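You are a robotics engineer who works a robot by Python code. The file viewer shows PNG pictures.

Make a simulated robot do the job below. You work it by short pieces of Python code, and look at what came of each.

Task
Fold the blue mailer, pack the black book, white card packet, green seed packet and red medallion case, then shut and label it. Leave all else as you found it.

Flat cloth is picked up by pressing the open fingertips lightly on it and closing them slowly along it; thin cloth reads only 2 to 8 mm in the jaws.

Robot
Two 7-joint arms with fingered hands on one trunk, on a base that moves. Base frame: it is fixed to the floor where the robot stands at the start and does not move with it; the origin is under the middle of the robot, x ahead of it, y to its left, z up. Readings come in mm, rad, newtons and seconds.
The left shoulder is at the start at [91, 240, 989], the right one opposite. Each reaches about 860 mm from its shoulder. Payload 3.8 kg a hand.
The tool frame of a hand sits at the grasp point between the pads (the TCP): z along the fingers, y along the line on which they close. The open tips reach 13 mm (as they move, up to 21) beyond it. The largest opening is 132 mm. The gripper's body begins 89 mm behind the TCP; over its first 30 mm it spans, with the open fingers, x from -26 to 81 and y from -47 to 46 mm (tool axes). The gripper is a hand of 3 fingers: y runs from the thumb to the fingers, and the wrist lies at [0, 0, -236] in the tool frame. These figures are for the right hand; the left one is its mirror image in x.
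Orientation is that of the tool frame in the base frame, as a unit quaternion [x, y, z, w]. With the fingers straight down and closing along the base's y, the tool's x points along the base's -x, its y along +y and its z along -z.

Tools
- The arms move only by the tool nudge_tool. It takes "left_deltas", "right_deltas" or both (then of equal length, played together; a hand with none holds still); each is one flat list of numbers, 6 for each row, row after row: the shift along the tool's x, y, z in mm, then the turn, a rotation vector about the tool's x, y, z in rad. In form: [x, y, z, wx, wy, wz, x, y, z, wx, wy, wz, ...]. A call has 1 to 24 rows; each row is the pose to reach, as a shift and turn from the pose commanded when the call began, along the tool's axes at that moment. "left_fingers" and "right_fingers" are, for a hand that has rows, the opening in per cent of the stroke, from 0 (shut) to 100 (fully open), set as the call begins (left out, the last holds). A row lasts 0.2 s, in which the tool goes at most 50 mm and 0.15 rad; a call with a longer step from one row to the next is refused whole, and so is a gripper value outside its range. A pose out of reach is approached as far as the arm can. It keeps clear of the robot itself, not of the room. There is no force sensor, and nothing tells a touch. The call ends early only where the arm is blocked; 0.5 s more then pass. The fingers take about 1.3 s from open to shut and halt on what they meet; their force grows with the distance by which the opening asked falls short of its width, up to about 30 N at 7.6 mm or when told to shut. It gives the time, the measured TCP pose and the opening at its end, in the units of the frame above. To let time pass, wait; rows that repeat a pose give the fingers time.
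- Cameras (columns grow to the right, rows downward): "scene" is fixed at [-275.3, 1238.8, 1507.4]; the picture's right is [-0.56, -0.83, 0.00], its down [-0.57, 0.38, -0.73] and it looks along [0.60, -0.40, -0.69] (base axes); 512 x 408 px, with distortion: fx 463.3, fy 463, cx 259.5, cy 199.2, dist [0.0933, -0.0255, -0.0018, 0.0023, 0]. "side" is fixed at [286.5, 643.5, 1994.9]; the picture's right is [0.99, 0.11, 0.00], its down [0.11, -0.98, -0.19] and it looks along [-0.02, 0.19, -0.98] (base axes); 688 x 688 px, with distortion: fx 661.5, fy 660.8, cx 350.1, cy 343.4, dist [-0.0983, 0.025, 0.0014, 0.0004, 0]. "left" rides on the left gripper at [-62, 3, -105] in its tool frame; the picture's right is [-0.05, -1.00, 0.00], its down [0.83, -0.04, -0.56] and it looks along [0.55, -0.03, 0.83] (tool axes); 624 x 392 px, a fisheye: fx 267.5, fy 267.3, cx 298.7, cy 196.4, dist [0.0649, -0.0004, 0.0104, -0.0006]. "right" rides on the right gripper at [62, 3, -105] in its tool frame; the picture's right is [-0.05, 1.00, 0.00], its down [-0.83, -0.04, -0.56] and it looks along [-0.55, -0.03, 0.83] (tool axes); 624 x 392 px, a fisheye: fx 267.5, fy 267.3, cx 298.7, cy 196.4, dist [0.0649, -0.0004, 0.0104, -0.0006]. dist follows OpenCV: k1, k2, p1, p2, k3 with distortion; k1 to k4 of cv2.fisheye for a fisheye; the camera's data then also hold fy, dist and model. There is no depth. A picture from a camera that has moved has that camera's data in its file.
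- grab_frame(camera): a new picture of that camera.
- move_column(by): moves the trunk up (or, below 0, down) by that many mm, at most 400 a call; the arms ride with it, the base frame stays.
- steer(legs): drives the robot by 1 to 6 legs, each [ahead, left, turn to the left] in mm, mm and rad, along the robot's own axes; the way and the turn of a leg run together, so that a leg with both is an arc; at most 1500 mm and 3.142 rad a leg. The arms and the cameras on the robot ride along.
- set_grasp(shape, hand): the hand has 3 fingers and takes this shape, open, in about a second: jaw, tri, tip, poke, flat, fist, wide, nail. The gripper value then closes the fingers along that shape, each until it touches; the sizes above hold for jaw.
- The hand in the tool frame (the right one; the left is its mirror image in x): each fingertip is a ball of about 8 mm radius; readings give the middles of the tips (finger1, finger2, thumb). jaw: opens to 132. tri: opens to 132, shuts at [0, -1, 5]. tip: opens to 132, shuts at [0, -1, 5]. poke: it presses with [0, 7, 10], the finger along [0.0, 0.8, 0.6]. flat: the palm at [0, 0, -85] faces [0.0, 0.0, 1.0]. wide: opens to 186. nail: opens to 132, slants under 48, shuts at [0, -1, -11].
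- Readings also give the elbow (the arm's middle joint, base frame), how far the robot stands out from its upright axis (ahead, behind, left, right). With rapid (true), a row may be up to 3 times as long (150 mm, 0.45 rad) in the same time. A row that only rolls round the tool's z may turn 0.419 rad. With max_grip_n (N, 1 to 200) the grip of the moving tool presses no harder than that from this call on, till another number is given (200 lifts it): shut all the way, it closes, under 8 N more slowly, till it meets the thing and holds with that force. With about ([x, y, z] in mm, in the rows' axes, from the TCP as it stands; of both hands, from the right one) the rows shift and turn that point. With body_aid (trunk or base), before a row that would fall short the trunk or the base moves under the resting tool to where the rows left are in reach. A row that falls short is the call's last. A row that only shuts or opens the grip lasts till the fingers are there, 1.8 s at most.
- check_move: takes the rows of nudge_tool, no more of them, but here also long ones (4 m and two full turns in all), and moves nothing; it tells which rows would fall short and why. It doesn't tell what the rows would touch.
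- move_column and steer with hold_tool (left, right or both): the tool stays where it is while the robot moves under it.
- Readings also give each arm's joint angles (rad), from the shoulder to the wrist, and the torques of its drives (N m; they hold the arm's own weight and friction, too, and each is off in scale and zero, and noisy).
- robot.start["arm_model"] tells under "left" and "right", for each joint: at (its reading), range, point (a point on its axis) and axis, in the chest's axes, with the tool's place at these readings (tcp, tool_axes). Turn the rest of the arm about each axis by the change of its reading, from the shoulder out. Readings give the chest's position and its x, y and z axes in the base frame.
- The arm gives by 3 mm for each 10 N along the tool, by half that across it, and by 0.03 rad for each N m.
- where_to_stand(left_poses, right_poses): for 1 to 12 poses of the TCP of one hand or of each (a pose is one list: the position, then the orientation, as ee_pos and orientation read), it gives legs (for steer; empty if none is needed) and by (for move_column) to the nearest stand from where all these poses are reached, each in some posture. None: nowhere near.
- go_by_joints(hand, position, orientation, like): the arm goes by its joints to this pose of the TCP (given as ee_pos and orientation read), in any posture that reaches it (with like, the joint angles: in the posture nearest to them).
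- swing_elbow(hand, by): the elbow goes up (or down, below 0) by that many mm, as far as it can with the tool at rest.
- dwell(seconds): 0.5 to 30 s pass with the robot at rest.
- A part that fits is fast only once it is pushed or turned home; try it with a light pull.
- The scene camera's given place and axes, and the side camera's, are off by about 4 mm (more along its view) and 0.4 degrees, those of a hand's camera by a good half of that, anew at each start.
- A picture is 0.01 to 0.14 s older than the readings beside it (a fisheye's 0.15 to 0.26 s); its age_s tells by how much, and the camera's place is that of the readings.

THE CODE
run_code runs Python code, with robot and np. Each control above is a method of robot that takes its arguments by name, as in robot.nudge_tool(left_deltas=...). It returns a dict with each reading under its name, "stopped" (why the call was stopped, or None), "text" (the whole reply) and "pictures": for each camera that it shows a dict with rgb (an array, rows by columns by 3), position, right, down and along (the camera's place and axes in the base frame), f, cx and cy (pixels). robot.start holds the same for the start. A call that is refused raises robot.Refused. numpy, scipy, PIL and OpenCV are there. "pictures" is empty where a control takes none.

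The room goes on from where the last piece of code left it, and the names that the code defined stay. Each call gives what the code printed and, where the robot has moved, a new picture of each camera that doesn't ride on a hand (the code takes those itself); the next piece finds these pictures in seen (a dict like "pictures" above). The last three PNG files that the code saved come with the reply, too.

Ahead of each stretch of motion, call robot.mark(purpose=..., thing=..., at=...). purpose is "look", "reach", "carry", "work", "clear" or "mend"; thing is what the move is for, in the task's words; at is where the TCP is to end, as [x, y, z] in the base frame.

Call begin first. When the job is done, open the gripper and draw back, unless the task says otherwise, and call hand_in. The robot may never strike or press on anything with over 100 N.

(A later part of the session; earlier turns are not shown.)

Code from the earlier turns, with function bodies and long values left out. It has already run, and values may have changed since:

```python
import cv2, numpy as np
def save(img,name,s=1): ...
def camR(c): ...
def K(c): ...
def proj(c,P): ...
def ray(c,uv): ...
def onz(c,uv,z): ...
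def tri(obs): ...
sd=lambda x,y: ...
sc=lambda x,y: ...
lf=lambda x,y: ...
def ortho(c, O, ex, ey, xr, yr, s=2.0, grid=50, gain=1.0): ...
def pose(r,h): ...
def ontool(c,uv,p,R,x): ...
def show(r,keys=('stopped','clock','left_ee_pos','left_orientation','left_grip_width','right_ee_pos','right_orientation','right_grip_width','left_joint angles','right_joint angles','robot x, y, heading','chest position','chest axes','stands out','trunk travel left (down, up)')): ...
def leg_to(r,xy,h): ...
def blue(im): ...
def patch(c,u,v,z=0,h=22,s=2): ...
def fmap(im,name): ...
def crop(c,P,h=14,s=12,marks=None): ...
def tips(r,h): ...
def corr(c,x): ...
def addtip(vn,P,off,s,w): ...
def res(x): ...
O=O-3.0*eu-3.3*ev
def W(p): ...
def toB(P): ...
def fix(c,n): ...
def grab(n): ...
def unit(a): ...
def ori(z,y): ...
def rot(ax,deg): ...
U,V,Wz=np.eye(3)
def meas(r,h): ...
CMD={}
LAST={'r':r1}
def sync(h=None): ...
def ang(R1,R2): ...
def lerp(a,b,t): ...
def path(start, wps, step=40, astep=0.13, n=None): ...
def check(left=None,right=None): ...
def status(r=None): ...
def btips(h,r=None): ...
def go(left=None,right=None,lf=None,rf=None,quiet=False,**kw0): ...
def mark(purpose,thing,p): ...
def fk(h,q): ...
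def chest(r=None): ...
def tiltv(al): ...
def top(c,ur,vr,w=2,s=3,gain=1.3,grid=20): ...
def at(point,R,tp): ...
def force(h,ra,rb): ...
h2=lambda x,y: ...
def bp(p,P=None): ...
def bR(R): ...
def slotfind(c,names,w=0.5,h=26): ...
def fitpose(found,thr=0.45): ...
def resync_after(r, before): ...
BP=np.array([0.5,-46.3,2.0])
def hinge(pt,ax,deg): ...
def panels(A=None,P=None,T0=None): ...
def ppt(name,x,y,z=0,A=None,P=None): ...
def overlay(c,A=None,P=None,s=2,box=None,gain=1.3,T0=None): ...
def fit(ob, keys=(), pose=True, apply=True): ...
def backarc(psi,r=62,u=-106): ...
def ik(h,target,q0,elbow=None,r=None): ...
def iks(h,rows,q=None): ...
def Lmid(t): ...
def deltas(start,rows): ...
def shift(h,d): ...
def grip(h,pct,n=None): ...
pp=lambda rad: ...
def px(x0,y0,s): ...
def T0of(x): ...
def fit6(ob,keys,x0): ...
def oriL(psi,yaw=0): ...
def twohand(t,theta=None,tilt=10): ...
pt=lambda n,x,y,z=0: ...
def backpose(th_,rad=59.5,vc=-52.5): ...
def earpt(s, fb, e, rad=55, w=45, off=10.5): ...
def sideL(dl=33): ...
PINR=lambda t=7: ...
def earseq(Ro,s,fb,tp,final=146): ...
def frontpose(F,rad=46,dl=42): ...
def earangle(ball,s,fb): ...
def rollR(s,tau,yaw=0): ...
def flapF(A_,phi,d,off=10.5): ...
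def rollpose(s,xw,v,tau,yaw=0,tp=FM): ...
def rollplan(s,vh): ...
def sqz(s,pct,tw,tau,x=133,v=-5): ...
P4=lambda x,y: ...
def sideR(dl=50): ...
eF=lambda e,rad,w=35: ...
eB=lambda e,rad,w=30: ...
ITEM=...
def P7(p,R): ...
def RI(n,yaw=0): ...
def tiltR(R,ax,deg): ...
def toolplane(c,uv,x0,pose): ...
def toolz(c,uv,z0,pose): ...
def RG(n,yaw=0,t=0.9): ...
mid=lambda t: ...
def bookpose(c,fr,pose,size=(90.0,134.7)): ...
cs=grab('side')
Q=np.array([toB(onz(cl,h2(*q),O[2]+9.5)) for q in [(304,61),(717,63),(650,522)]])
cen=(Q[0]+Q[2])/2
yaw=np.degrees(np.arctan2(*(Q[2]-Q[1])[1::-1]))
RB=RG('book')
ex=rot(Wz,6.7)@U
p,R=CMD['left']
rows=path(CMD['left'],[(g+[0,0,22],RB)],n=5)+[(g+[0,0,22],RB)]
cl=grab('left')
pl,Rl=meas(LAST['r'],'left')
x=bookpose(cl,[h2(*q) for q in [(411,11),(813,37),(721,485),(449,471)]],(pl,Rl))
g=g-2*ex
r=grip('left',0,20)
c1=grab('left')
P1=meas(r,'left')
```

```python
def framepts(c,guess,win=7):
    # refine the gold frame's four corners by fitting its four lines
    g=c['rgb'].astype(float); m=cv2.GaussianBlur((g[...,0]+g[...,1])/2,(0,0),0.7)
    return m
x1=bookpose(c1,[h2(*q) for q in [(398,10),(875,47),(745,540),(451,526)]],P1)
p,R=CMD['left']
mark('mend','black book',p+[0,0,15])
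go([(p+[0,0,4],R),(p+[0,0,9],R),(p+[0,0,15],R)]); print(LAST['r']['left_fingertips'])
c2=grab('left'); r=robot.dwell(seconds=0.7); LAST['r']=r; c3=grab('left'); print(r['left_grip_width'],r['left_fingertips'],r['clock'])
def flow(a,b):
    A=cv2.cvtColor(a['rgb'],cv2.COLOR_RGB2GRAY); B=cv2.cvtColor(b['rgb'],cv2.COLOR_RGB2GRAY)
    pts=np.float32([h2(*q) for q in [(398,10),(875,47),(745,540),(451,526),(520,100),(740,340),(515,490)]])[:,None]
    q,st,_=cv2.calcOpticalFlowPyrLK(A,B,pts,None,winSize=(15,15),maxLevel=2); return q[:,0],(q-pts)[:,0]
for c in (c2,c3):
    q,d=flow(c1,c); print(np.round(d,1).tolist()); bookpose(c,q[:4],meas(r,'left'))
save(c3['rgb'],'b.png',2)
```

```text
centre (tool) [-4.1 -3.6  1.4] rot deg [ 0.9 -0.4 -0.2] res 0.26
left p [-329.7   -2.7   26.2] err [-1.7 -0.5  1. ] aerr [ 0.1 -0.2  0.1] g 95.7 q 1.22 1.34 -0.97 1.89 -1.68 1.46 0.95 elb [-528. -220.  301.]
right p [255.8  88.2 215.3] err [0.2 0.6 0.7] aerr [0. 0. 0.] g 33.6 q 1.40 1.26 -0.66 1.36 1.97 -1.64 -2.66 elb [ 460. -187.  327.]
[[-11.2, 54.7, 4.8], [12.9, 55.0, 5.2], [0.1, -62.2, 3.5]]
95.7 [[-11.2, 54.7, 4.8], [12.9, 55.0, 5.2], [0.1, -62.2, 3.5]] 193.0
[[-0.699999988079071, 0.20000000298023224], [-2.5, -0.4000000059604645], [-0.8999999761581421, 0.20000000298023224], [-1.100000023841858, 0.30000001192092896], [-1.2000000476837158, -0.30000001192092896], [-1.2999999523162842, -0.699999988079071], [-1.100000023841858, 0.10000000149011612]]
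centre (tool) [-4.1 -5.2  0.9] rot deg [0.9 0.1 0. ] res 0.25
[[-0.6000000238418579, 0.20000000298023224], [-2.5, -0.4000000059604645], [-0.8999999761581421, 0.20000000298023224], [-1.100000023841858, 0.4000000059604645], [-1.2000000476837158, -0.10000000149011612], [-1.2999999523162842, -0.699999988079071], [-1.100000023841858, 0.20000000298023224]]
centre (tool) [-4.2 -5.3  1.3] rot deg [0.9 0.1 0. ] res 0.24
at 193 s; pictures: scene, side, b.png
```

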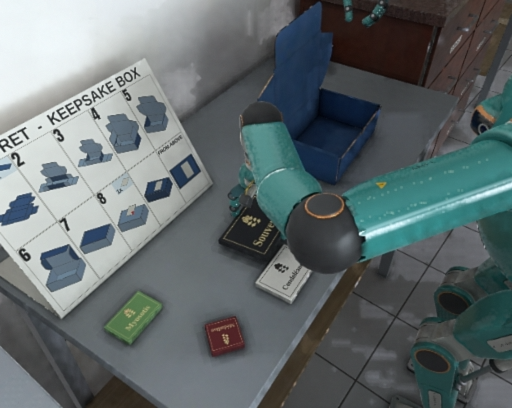

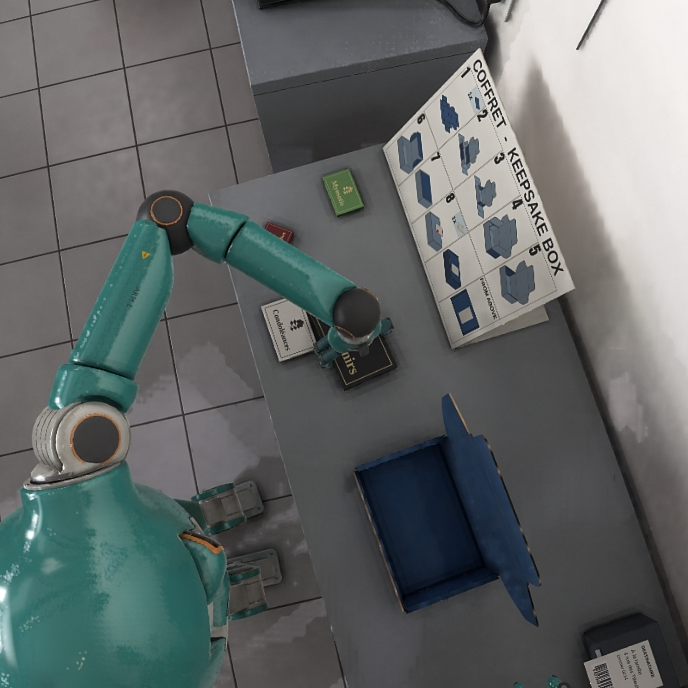

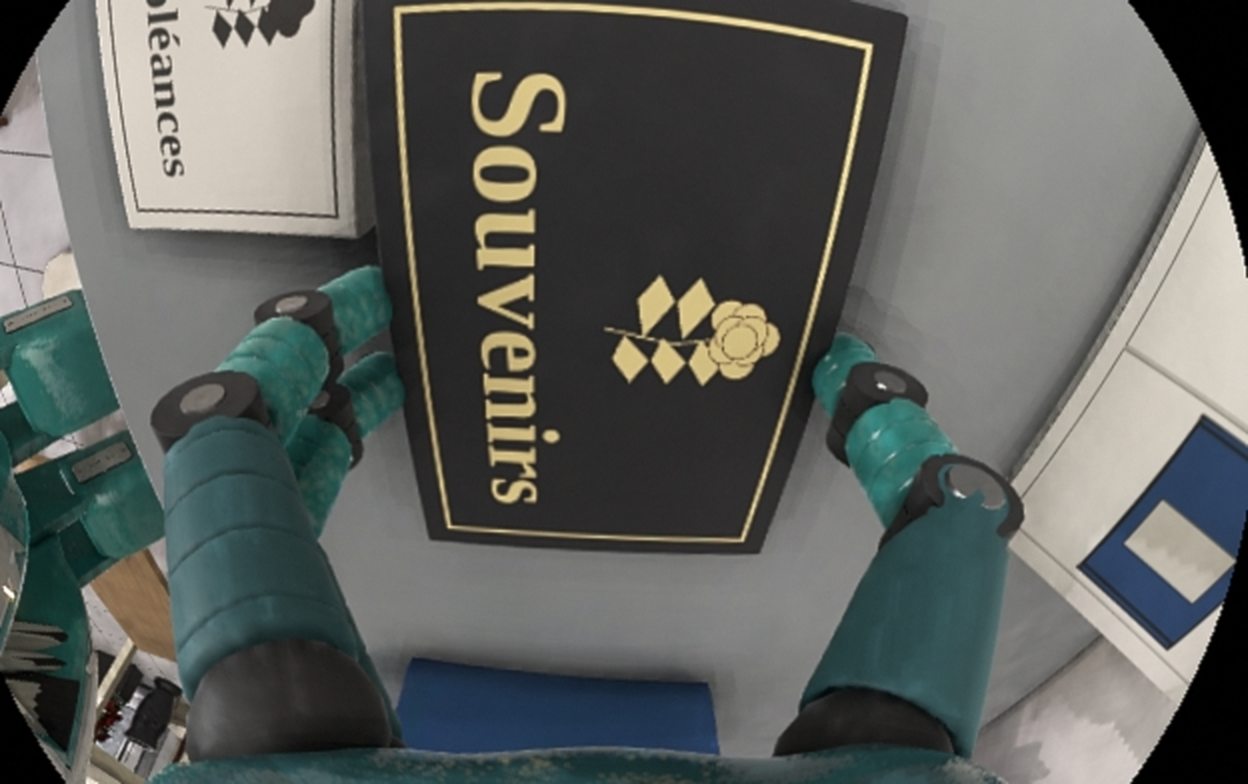

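```python
p,R=CMD['left']
RD=bR(ori([0,0,-1],[0,-1,0]))@rot(np.array([1.,0,0]),-0.9)
def smooth(start,wps,n):
    dense=[start]+path(start,wps,n=400); t=np.linspace(0,1,n+1)[1:]
    # trapezoid speed with soft ends
    a=0.22; s=np.where(t<a,t**2/(2*a),np.where(t>1-a,1-a-(1-t)**2/(2*a),t-a/2))/(1-a)
    P=np.array([d[0] for d in dense]); k=25; Pp=np.vstack([2*P[0]-P[k:0:-1],P,2*P[-1]-P[-2:-k-2:-1]])
    Ps=np.array([np.convolve(Pp[:,i],np.ones(2*k+1)/(2*k+1),'valid') for i in range(3)]).T
    return [(Ps[int(round(x*400))],dense[int(round(x*400))][1]) for x in s]
above=bp([-27,-3,104]); mid=lambda t: lerp((p,R),(p,RD),t)[1]
rows=smooth((p,R),[(np.array([-305,0,62.]),mid(.2)),(np.array([-235,3,106.]),mid(.5)),(np.array([-120,8,108.]),mid(.9)),(above,RD)],15)
for q in rows: print(np.round(q[0]),end=' ')
mark('carry','black book',bp([-27,-3,14]))
go(rows); print(LAST['r']['left_fingertips'])
cl=grab('left'); cs=grab('side')
q,d=flow(c3,cl); print(np.round(d,1).tolist())
save(overlay(cl,s=2,gain=1.4),'a.png',1)
```

```text
[-326.   -2.   29.] [-319.   -1.   40.] [-306.   -0.   57.] [-285.    1.   75.] [-260.    2.   90.] [-235.    3.  103.] [-208.    4.  106.] [-179.    5.  107.] [-151.    7.  107.] [-123.    8.  108.] [-93.  11. 107.] [-66.  14. 106.] [-44.  17. 105.] [-31.  18. 104.] [-27.  19. 104.] left p [-26.7  18.7 104. ] err [ 0.2 -0.1  0. ] aerr [-0.1  0.3  0. ] g 95.7 q 1.69 0.59 -1.09 1.59 -1.68 1.72 1.37 elb [-307.  -77.  302.]
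right p [255.7  88.2 215.1] err [0.1 0.5 0.5] aerr [-0.  -0.  -0.1] g 33.6 q 1.40 1.26 -0.65 1.36 1.97 -1.64 -2.66 elb [ 460. -187.  327.]
[[-11.2, 54.7, 4.8], [12.9, 55.0, 5.2], [0.1, -61.5, 3.4]]
[[-39.29999923706055, -37.29999923706055], [196.5, 33.79999923706055], [38.5, 163.5], [-10.5, 45.900001525878906], [0.0, 0.30000001192092896], [-0.5, -0.0], [0.10000000149011612, 0.10000000149011612]]
at 196 s; pictures: scene, side, a.png
```

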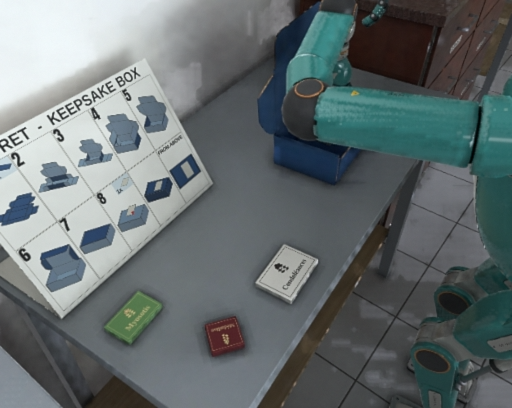

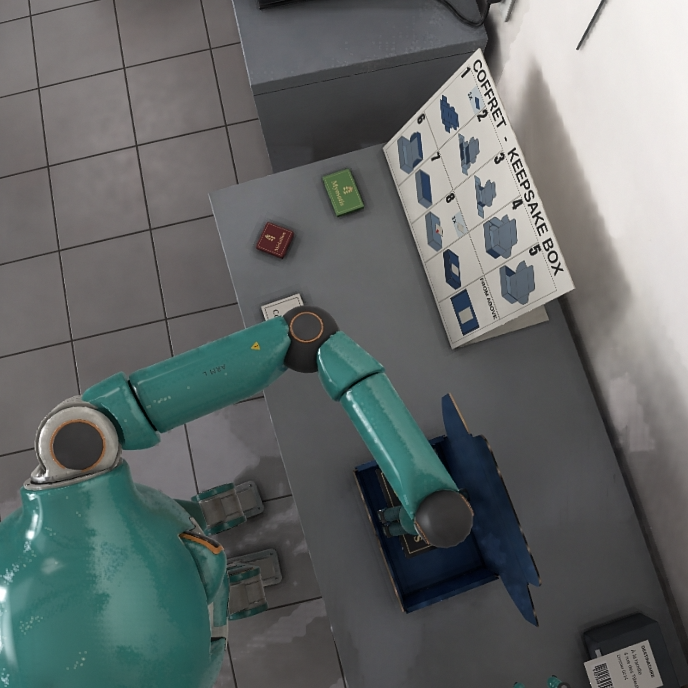

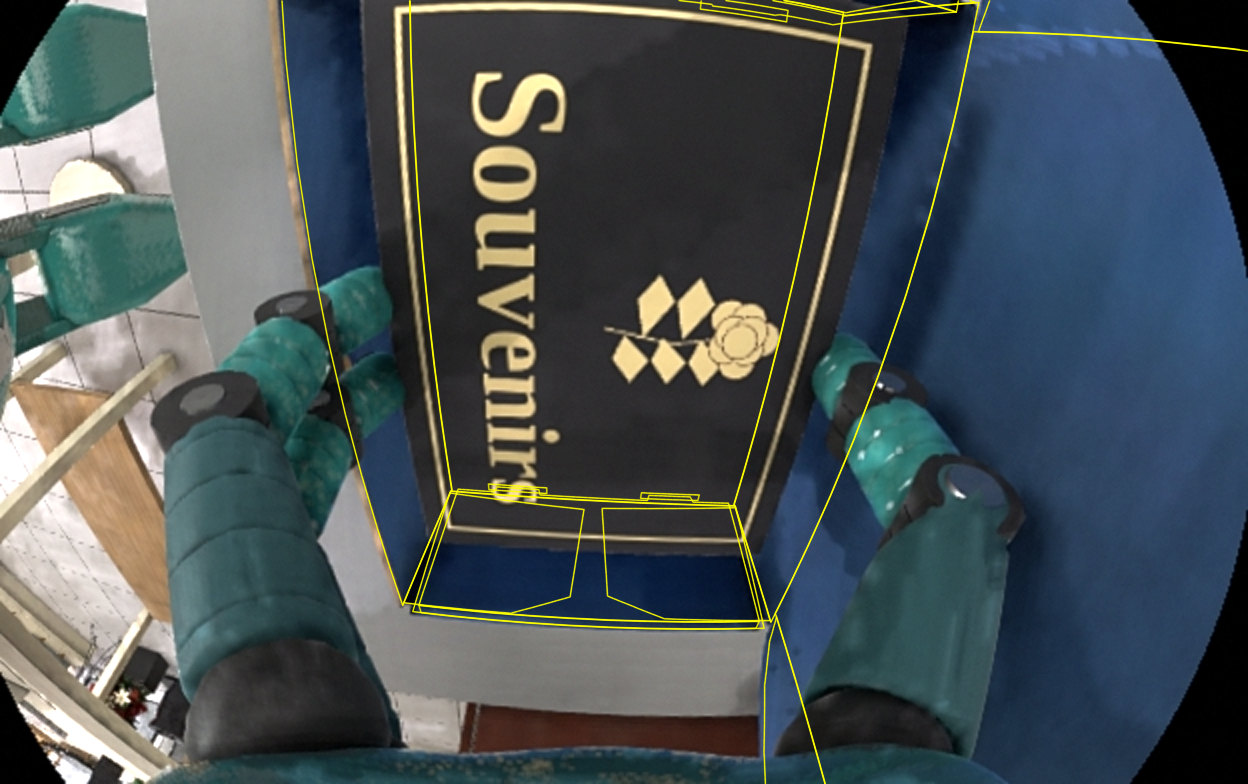

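```python
p,R=CMD['left']
rows=[(np.array([p[0],p[1],w]),R) for w in (96,80,60,41,27,18.5,14.3)]
go(rows); c=grab('left'); print(flow(c3,c)[1][4:])
mark('clear','black book',p)
r=grip('left',84); print(btips('left'))
go([(np.array([p[0],p[1],w]),R) for w in (30,65,104)])
cl=grab('left'); save(overlay(cl,s=2,gain=1.4),'a.png',1)
save(top(cl,(-140,140),(-80,130),w=12,s=3,gain=1.5,grid=20),'b.png',1)
```

```text
left p [-29.2  18.4  16. ] err [-2.3 -0.4  1.7] aerr [0.  0.1 0. ] g 95.7 q 1.57 0.55 -1.18 1.55 -1.81 1.59 1.33 elb [-307.  -86.  253.]
right p [255.9  88.1 215.1] err [0.3 0.4 0.5] aerr [-0.  -0.  -0.1] g 33.6 q 1.40 1.26 -0.65 1.36 1.97 -1.64 -2.66 elb [ 460. -187.  327.]
[[ 0.2  0.1]
 [-8.1 -1.4]
 [ 0.2 -0.3]]
grip left None 111.6 [[-11.7, 63.2, 4.6], [12.1, 62.9, 5.0], [-0.6, -66.6, 3.4]] 199.4
[[-38.5 -45.3  12.3]
 [-14.7 -44.1  11.9]
 [-32.3  84.8  11.5]]
left p [-29.1  16.5 101.5] err [-2.2 -2.3 -2.5] aerr [0.  0.1 0. ] g 110.5 q 1.69 0.60 -1.09 1.60 -1.68 1.72 1.37 elb [-310.  -74.  301.]
right p [255.9  88.1 214.8] err [0.3 0.4 0.2] aerr [-0.  -0.  -0.1] g 33.6 q 1.40 1.26 -0.65 1.36 1.97 -1.64 -2.66 elb [ 460. -187.  327.]
at 200 s; pictures: scene, side, a.png, b.png
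```

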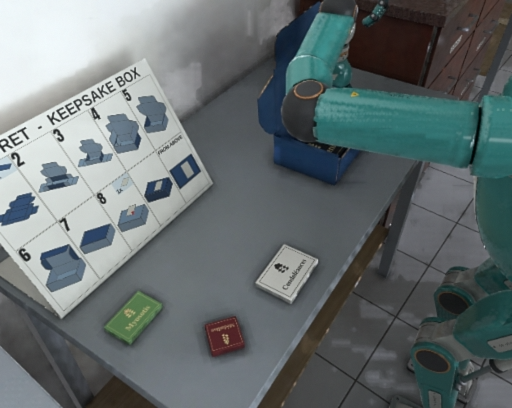

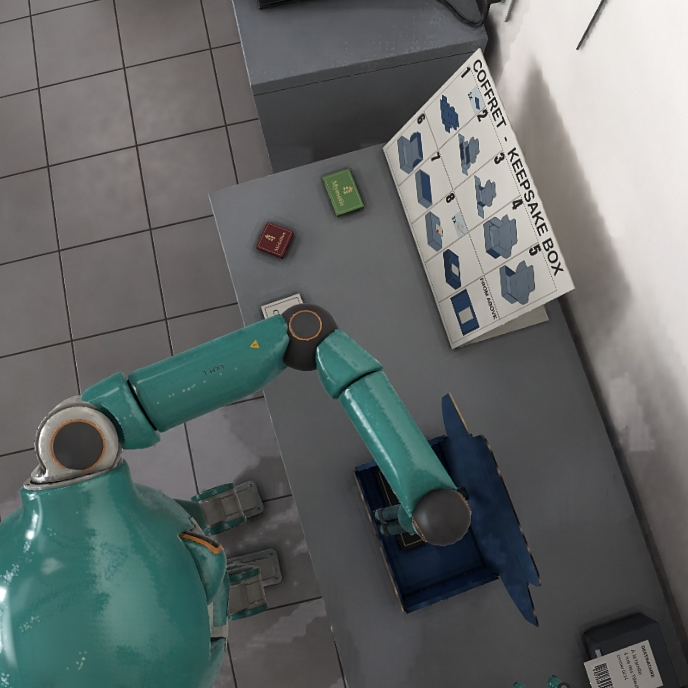

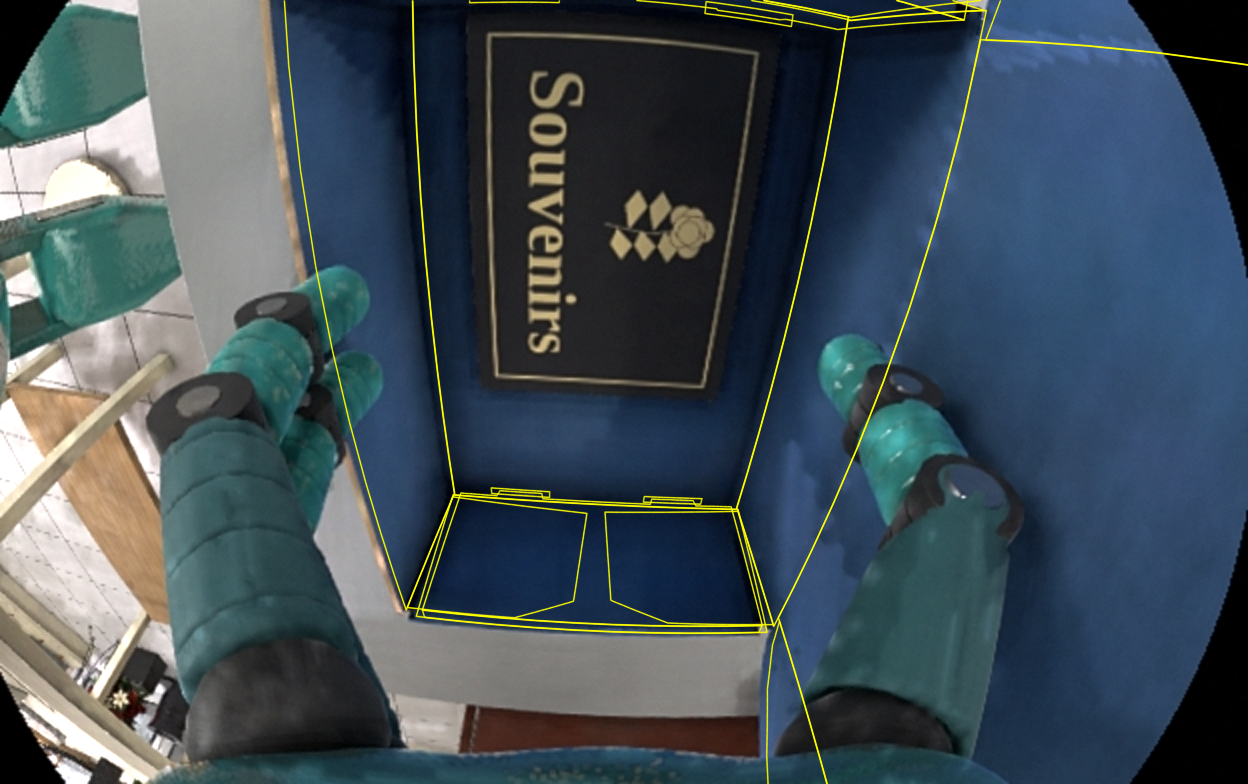

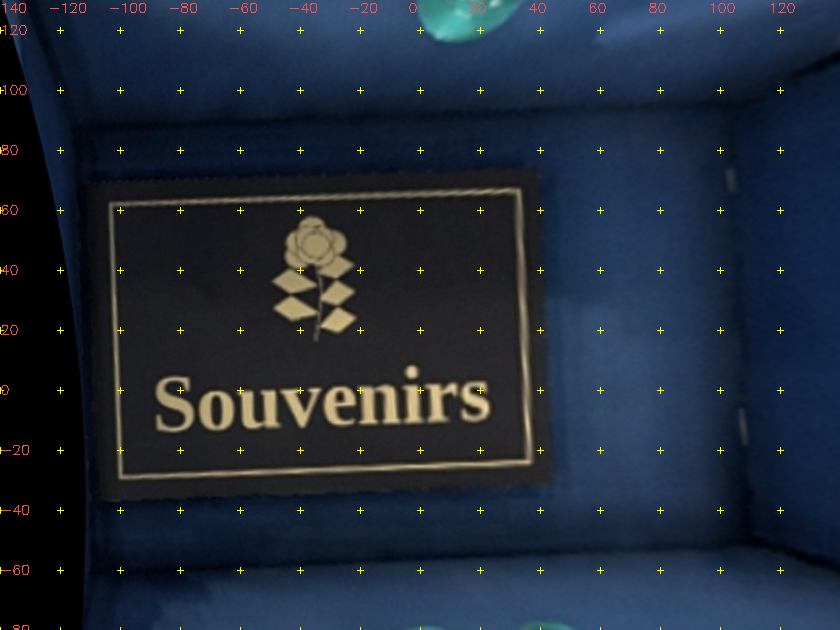

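```python
ITEM['card'].update(c=(-398.4,-104.3))
RC=RG('card',-90); g=np.array([*ITEM['card']['c'],10.2])
p,R=CMD['left']; mid=lambda t: lerp((p,R),(p,RC),t)[1]
rows=smooth((p,R),[(np.array([-90,-2,110.]),mid(.1)),(np.array([-210,-45,110.]),mid(.45)),(np.array([-345,-92,80.]),mid(.88)),(g+[0,0,30],RC)],15)
print(max(np.linalg.norm(a[0]-b[0]) for a,b in zip(rows,rows[1:])),max(ang(a[1],b[1]) for a,b in zip(rows,rows[1:])))
mark('reach','white card packet',g)
go(rows,lf=92)
cl=grab('left'); save(cl['rgb'],'a.png',2)
save(top(cl,(-640,-320),(-170,110),w=9,s=3,gain=1.1,grid=20),'b.png',1)
```

```text
34.695307722300385 0.1449179175270522
left p [-399.2 -104.9   41.1] err [-0.8 -0.6  0.9] aerr [-0.2 -0.3  0.2] g 120.5 q 0.99 1.77 -0.93 2.21 -1.59 1.22 -0.74 elb [-572. -323.  381.]
right p [255.9  88.1 215.1] err [0.3 0.4 0.5] aerr [-0.  -0.  -0.1] g 33.6 q 1.40 1.26 -0.65 1.36 1.97 -1.64 -2.66 elb [ 460. -187.  327.]
at 204 s; pictures: scene, side, a.png, b.png
```

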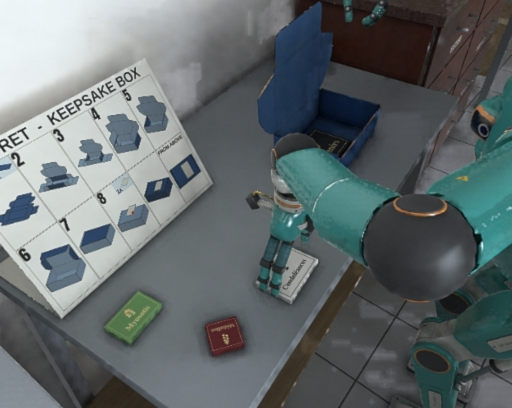

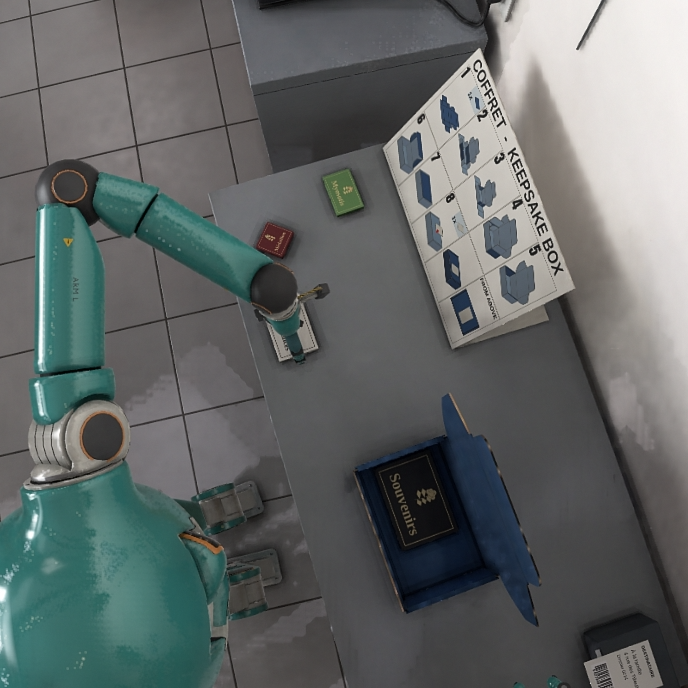

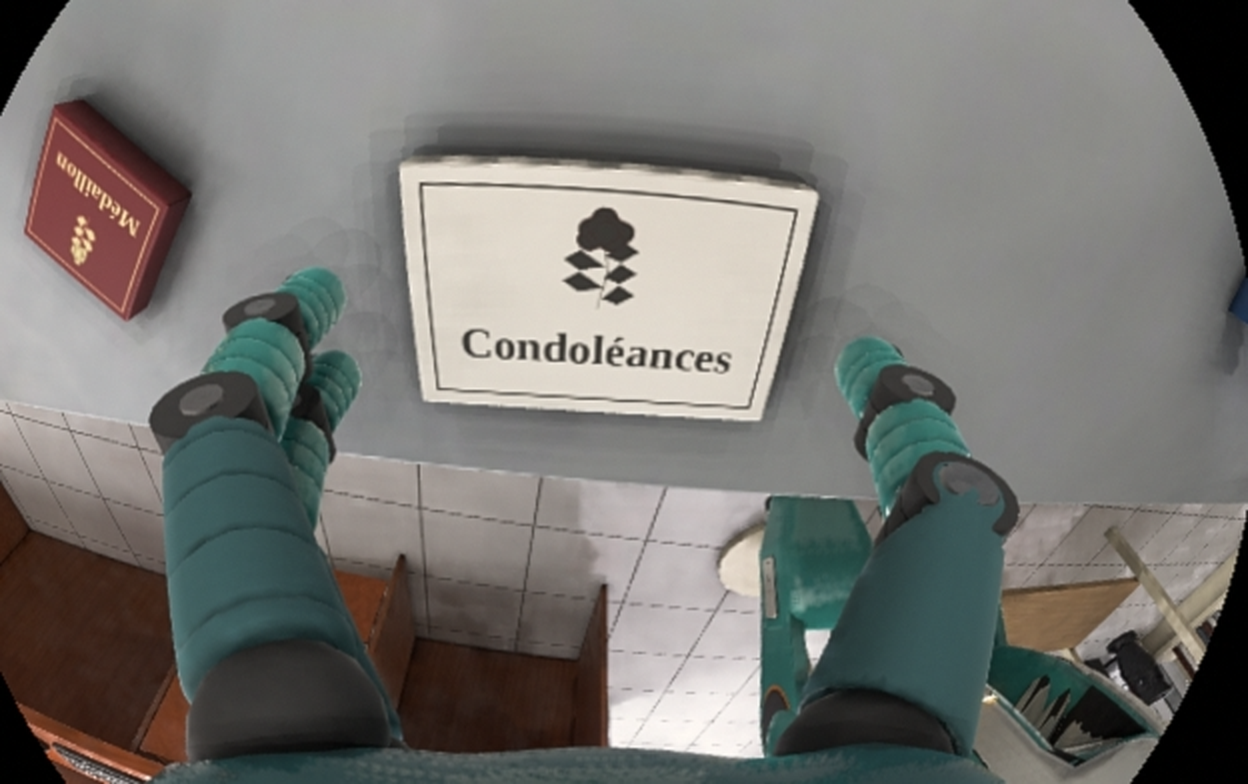

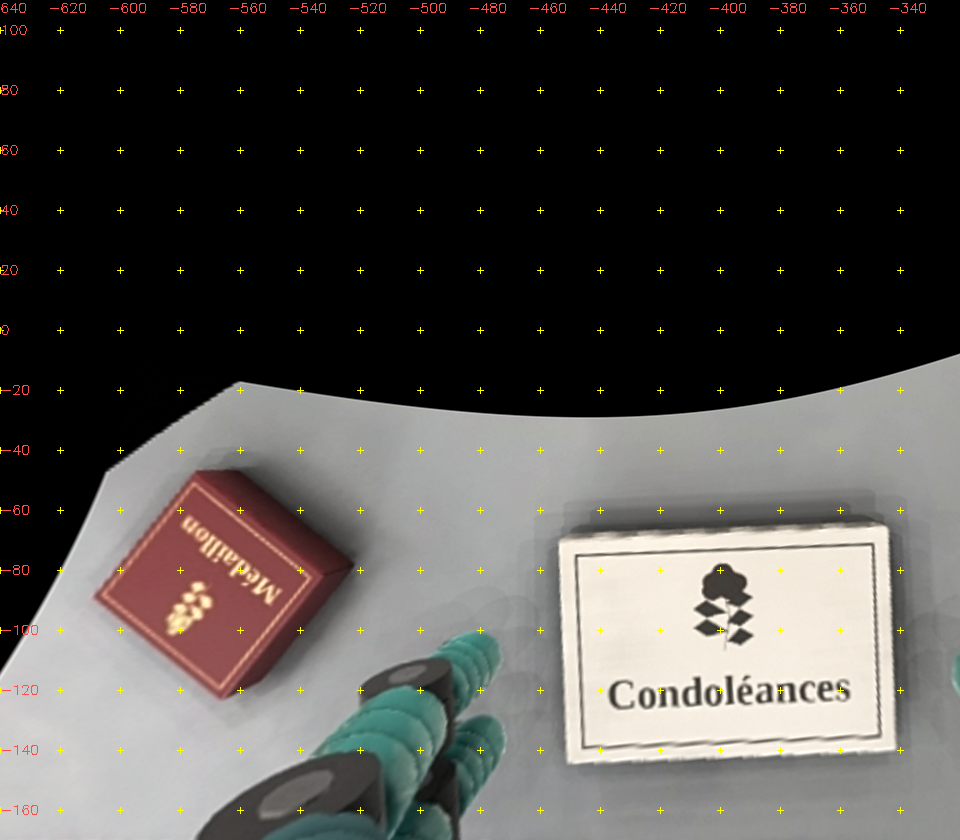

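```python
ITEM['card'].update(c=(-397.6,-105.2))
RC=RG('card',-90,0.8); g=np.array([*ITEM['card']['c'],9.8])+[0.8,0.3,0]
go([(g+[0,0,14],RC),(g+[0,0,3],RC),(g,RC)]); print(btips('left'))
r=grip('left',0,10); status(); print(btips('left'))
c1=grab('left'); P1=meas(r,'left'); save(c1['rgb'],'a.png',2)
```

```text
left p [-397.8 -105.9   11. ] err [-1.  -1.   1.2] aerr [-0.2 -0.1  0.2] g 120.5 q 0.95 1.72 -0.96 2.20 -1.67 1.19 -0.71 elb [-571. -313.  365.]
right p [255.9  88.1 215.2] err [0.3 0.4 0.6] aerr [0. 0. 0.] g 33.6 q 1.40 1.26 -0.65 1.36 1.97 -1.64 -2.66 elb [ 460. -187.  327.]
[[-466.8  -96.6    6.6]
 [-466.  -120.4    7.6]
 [-327.8 -102.9    5.6]]
grip left None 106.8 [[-12.9, 60.2, 6.2], [11.7, 59.6, 5.5], [-0.3, -62.9, 4.0]] 206.2
left p [-397.7 -105.8   11.2] err [-0.9 -0.9  1.4] aerr [-0.  -0.4  0.1] g 106.8 q 0.95 1.72 -0.96 2.19 -1.67 1.18 -0.72 elb [-571. -313.  365.]
right p [256.   88.  214.9] err [0.5 0.3 0.3] aerr [-0.  -0.  -0.1] g 33.6 q 1.40 1.26 -0.65 1.36 1.97 -1.64 -2.66 elb [ 460. -187.  327.]
[[-458.5  -95.7    5.4]
 [-456.7 -120.2    6.1]
 [-334.9 -102.5    6.8]]
at 206 s; pictures: scene, side, a.png
```

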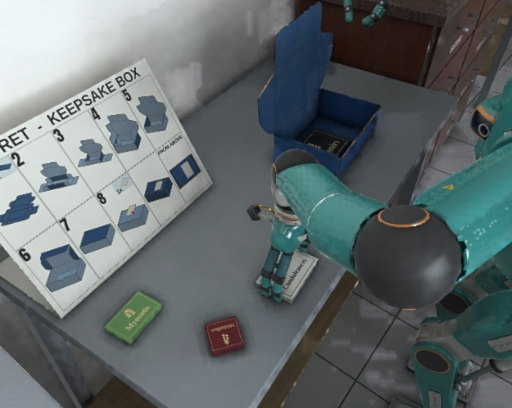

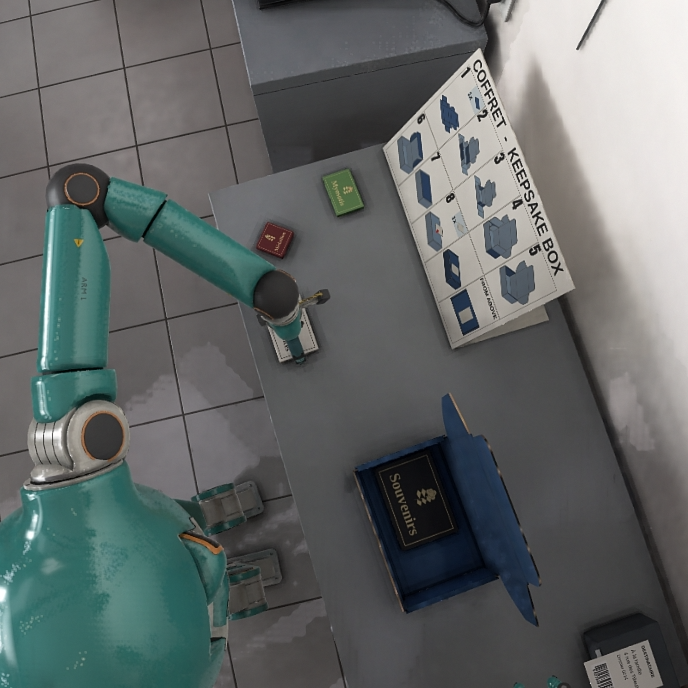

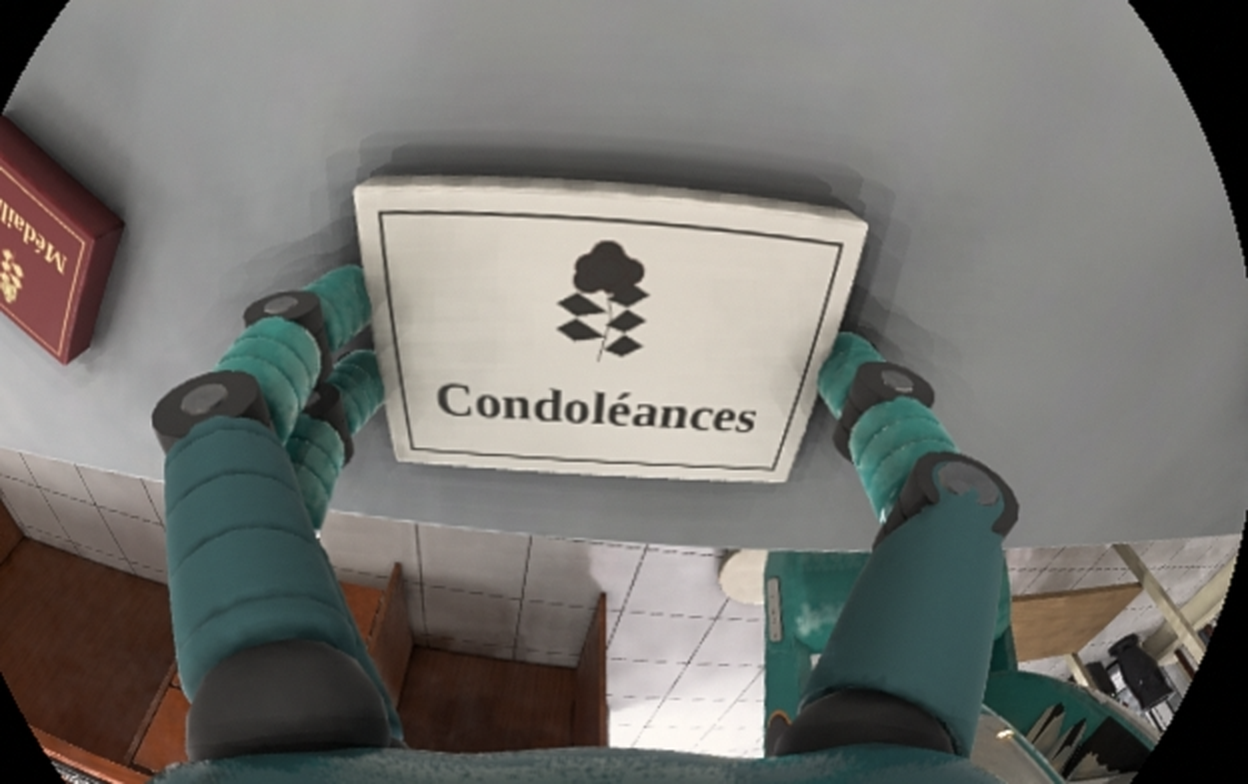

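```python
def pflow(a,b,pts):
    A=cv2.cvtColor(a['rgb'],cv2.COLOR_RGB2GRAY); B=cv2.cvtColor(b['rgb'],cv2.COLOR_RGB2GRAY)
    P=np.float32([h2(*q) for q in pts])[:,None]
    q,st,_=cv2.calcOpticalFlowPyrLK(A,B,P,None,winSize=(15,15),maxLevel=0); return np.round((q-P)[:,0].astype(float),1).tolist()
pts=[(455,400),(608,265),(600,330),(740,418)]
p,R=CMD['left']
mark('carry','white card packet',bp([-28,-8,26.5]))
go([(p+[0,0,4],R),(p+[0,0,10],R),(p+[0,0,17],R)],quiet=True)
c2=grab('left'); fl=pflow(c1,c2,pts); print(LAST['r']['left_grip_width'],fl)
if LAST['r']['left_grip_width']>102 and np.abs(fl).max()<2.5:
    p,R=CMD['left']; RD=rot(Wz,BP[2]-ITEM['card']['yaw'])@R; above=bp([-28,-8,104])
    rows=smooth((p,R),[(np.array([-345,-88,66.]),R),(np.array([-235,-45,106.]),R),(np.array([-120,-8,108.]),RD),(above,RD)],16)
    go(rows)
    cl=grab('left'); print(pflow(c1,cl,pts))
    save(overlay(cl,s=2,gain=1.3),'a.png',1)
else: save(c2['rgb'],'a.png',2)
```

```text
105.5 [[-0.6, 0.2], [-0.5, 0.1], [-0.4, 0.3], [-0.1, 0.5]]
left p [-26.3  10.7 103.2] err [ 1.4 -3.1 -0.8] aerr [0.2 0.1 0. ] g 105.5 q 1.70 0.59 -1.09 1.63 -1.70 1.73 -0.16 elb [-305.  -74.  300.]
right p [255.9  88.2 215.1] err [0.3 0.5 0.5] aerr [-0.  -0.  -0.1] g 33.6 q 1.40 1.26 -0.66 1.36 1.97 -1.64 -2.66 elb [ 460. -187.  327.]
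[[-0.3, -0.0], [-0.5, -1.2], [-0.4, -0.1], [-0.1, 0.1]]
at 211 s; pictures: scene, side, a.png
```

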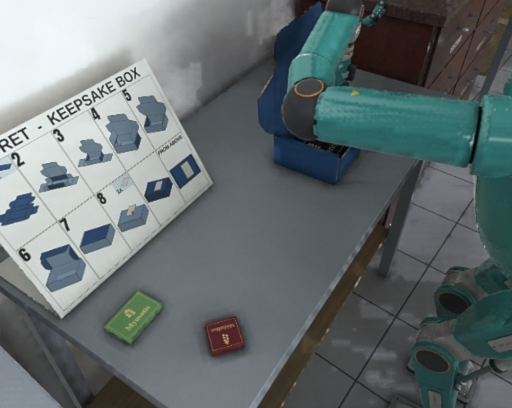

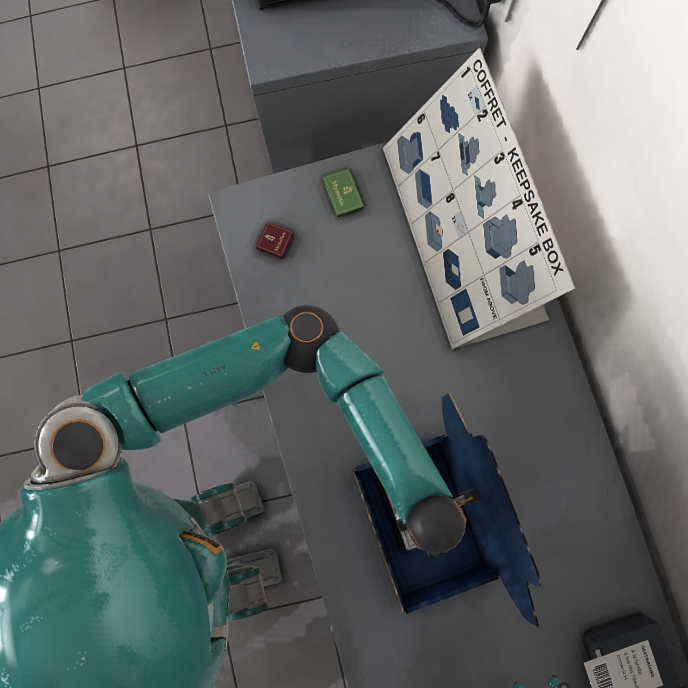

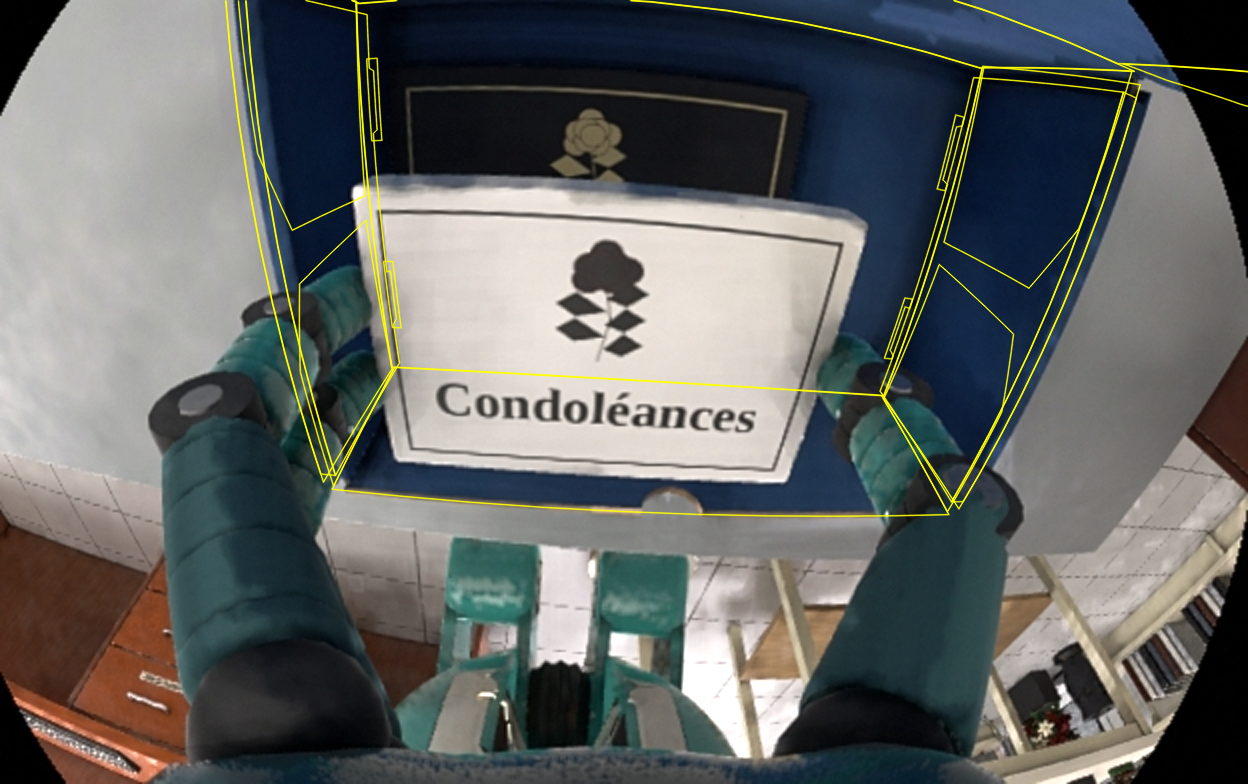

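```python
p,R=CMD['left']
go([(np.array([p[0],p[1],w]),R) for w in (96,79,58,41,30.5,26)]); c=grab('left'); print(pflow(c1,c,pts))
mark('clear','white card packet',p)
r=grip('left',90); print(btips('left'))
go([(np.array([p[0],p[1],w]),R) for w in (40,72,104)])
cl=grab('left'); save(overlay(cl,s=2,gain=1.3),'a.png',1)
save(top(cl,(-140,140),(-80,130),w=24,s=3,gain=1.3,grid=20),'b.png',1)
```

```text
left p [-27.4  13.6  26.6] err [ 0.3 -0.2  0.6] aerr [0.4 0.1 0.3] g 105.5 q 1.58 0.56 -1.18 1.59 -1.81 1.61 -0.20 elb [-310.  -84.  262.]
right p [255.9  88.1 215.2] err [0.3 0.4 0.6] aerr [0. 0. 0.] g 33.6 q 1.40 1.26 -0.66 1.36 1.97 -1.64 -2.66 elb [ 460. -187.  327.]
[[0.3, 0.4], [-0.4, -1.7], [-0.3, -0.1], [0.0, 0.4]]
grip left None 117.7 [[-12.7, 66.6, 5.2], [12.5, 67.2, 5.3], [0.9, -69.7, 4.2]] 213.6
[[-94.6  23.7  22.6]
 [-94.1  -1.5  22.4]
 [ 42.2  15.8  21.4]]
left p [-25.6  14.1 105. ] err [2.1 0.3 1. ] aerr [0.4 0.1 0.3] g 118.0 q 1.70 0.59 -1.10 1.62 -1.70 1.73 -0.17 elb [-307.  -80.  304.]
right p [255.9  88.1 214.9] err [0.3 0.4 0.3] aerr [-0.  -0.  -0.1] g 33.6 q 1.40 1.26 -0.66 1.36 1.97 -1.64 -2.66 elb [ 460. -187.  327.]
at 215 s; pictures: scene, side, a.png, b.png
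```

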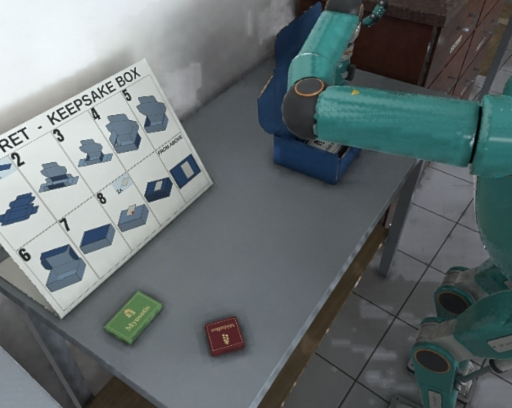

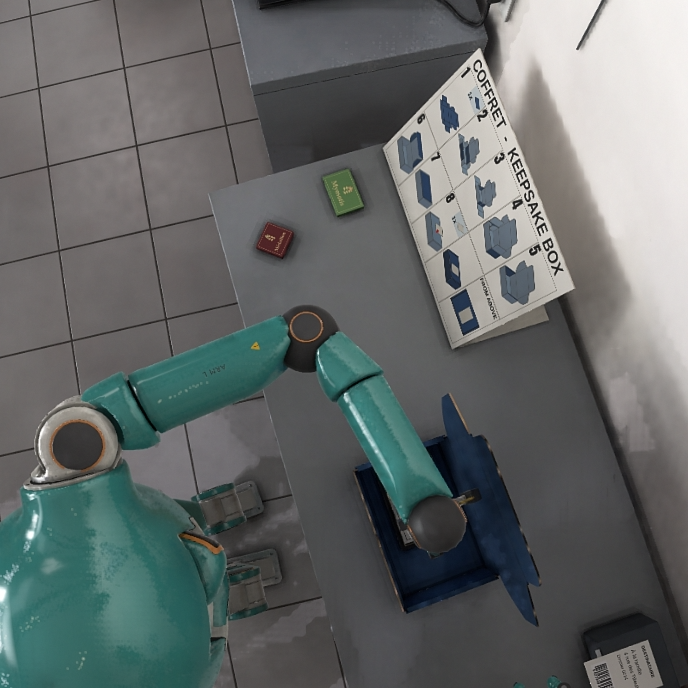

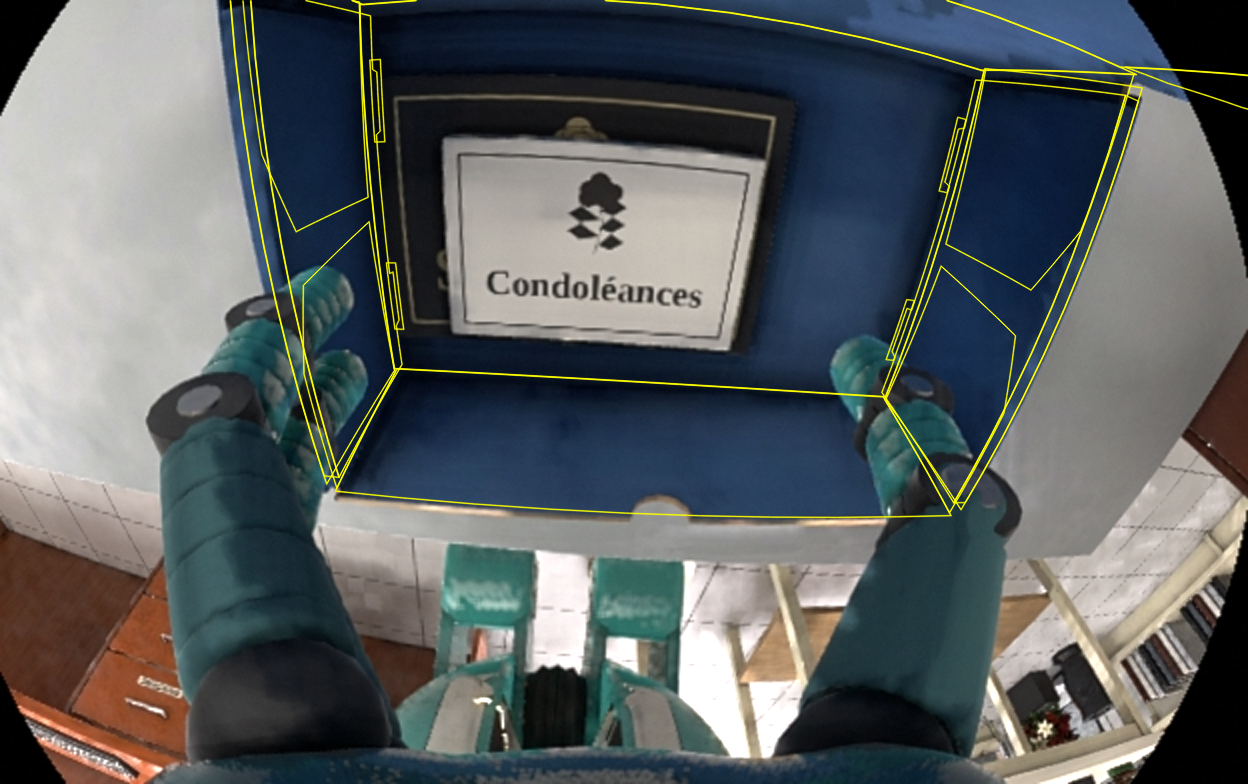

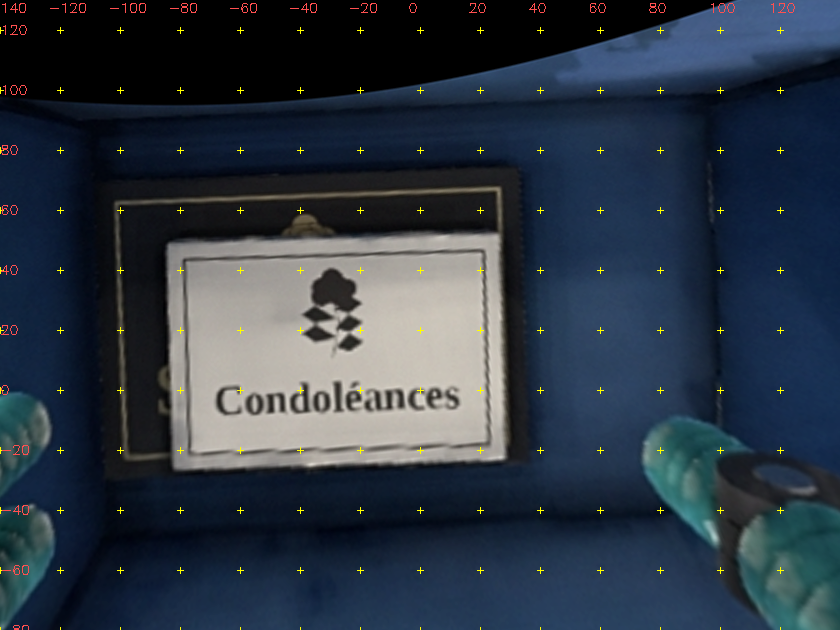

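```python
RS=RG('seed',-90,0.9); g=np.array([*ITEM['seed']['c'],10.5])+[0.5,-1.2,0]
p,R=CMD['left']
rows=smooth((p,R),[(np.array([-100,2,109.]),R),(np.array([-260,2,108.]),R),(np.array([-520,45,80.]),RS),(g+[0,0,30],RS)],17)
print(max(np.linalg.norm(a[0]-b[0]) for a,b in zip(rows,rows[1:]))); check(rows+[(g,RS)])
mark('reach','green seed packet',g)
go(rows,lf=73)
cl=grab('left'); save(cl['rgb'],'a.png',2)
save(top(cl,(-720,-480),(-140,130),w=8.5,s=3,gain=1.1,grid=20),'b.png',1)
```

```text
47.416184106163065
every row is in reach
left fingertips at the last pose, as now bent (base frame): [[194.0, 1228.0, 809.0], [173.0, 1218.0, 809.0], [243.0, 1102.0, 808.0]]
left p [-623.5   65.1   41.4] err [ 0.6 -1.2  0.9] aerr [ 0.1 -0.1  0.2] g 96.1 q 1.25 1.35 -0.95 0.86 -1.56 1.45 -1.72 elb [-528. -218.  310.]
right p [255.9  88.1 215.2] err [0.3 0.4 0.6] aerr [-0.  -0.  -0.1] g 33.6 q 1.40 1.26 -0.66 1.36 1.97 -1.64 -2.66 elb [ 461. -187.  326.]
at 218 s; pictures: scene, side, a.png, b.png
```

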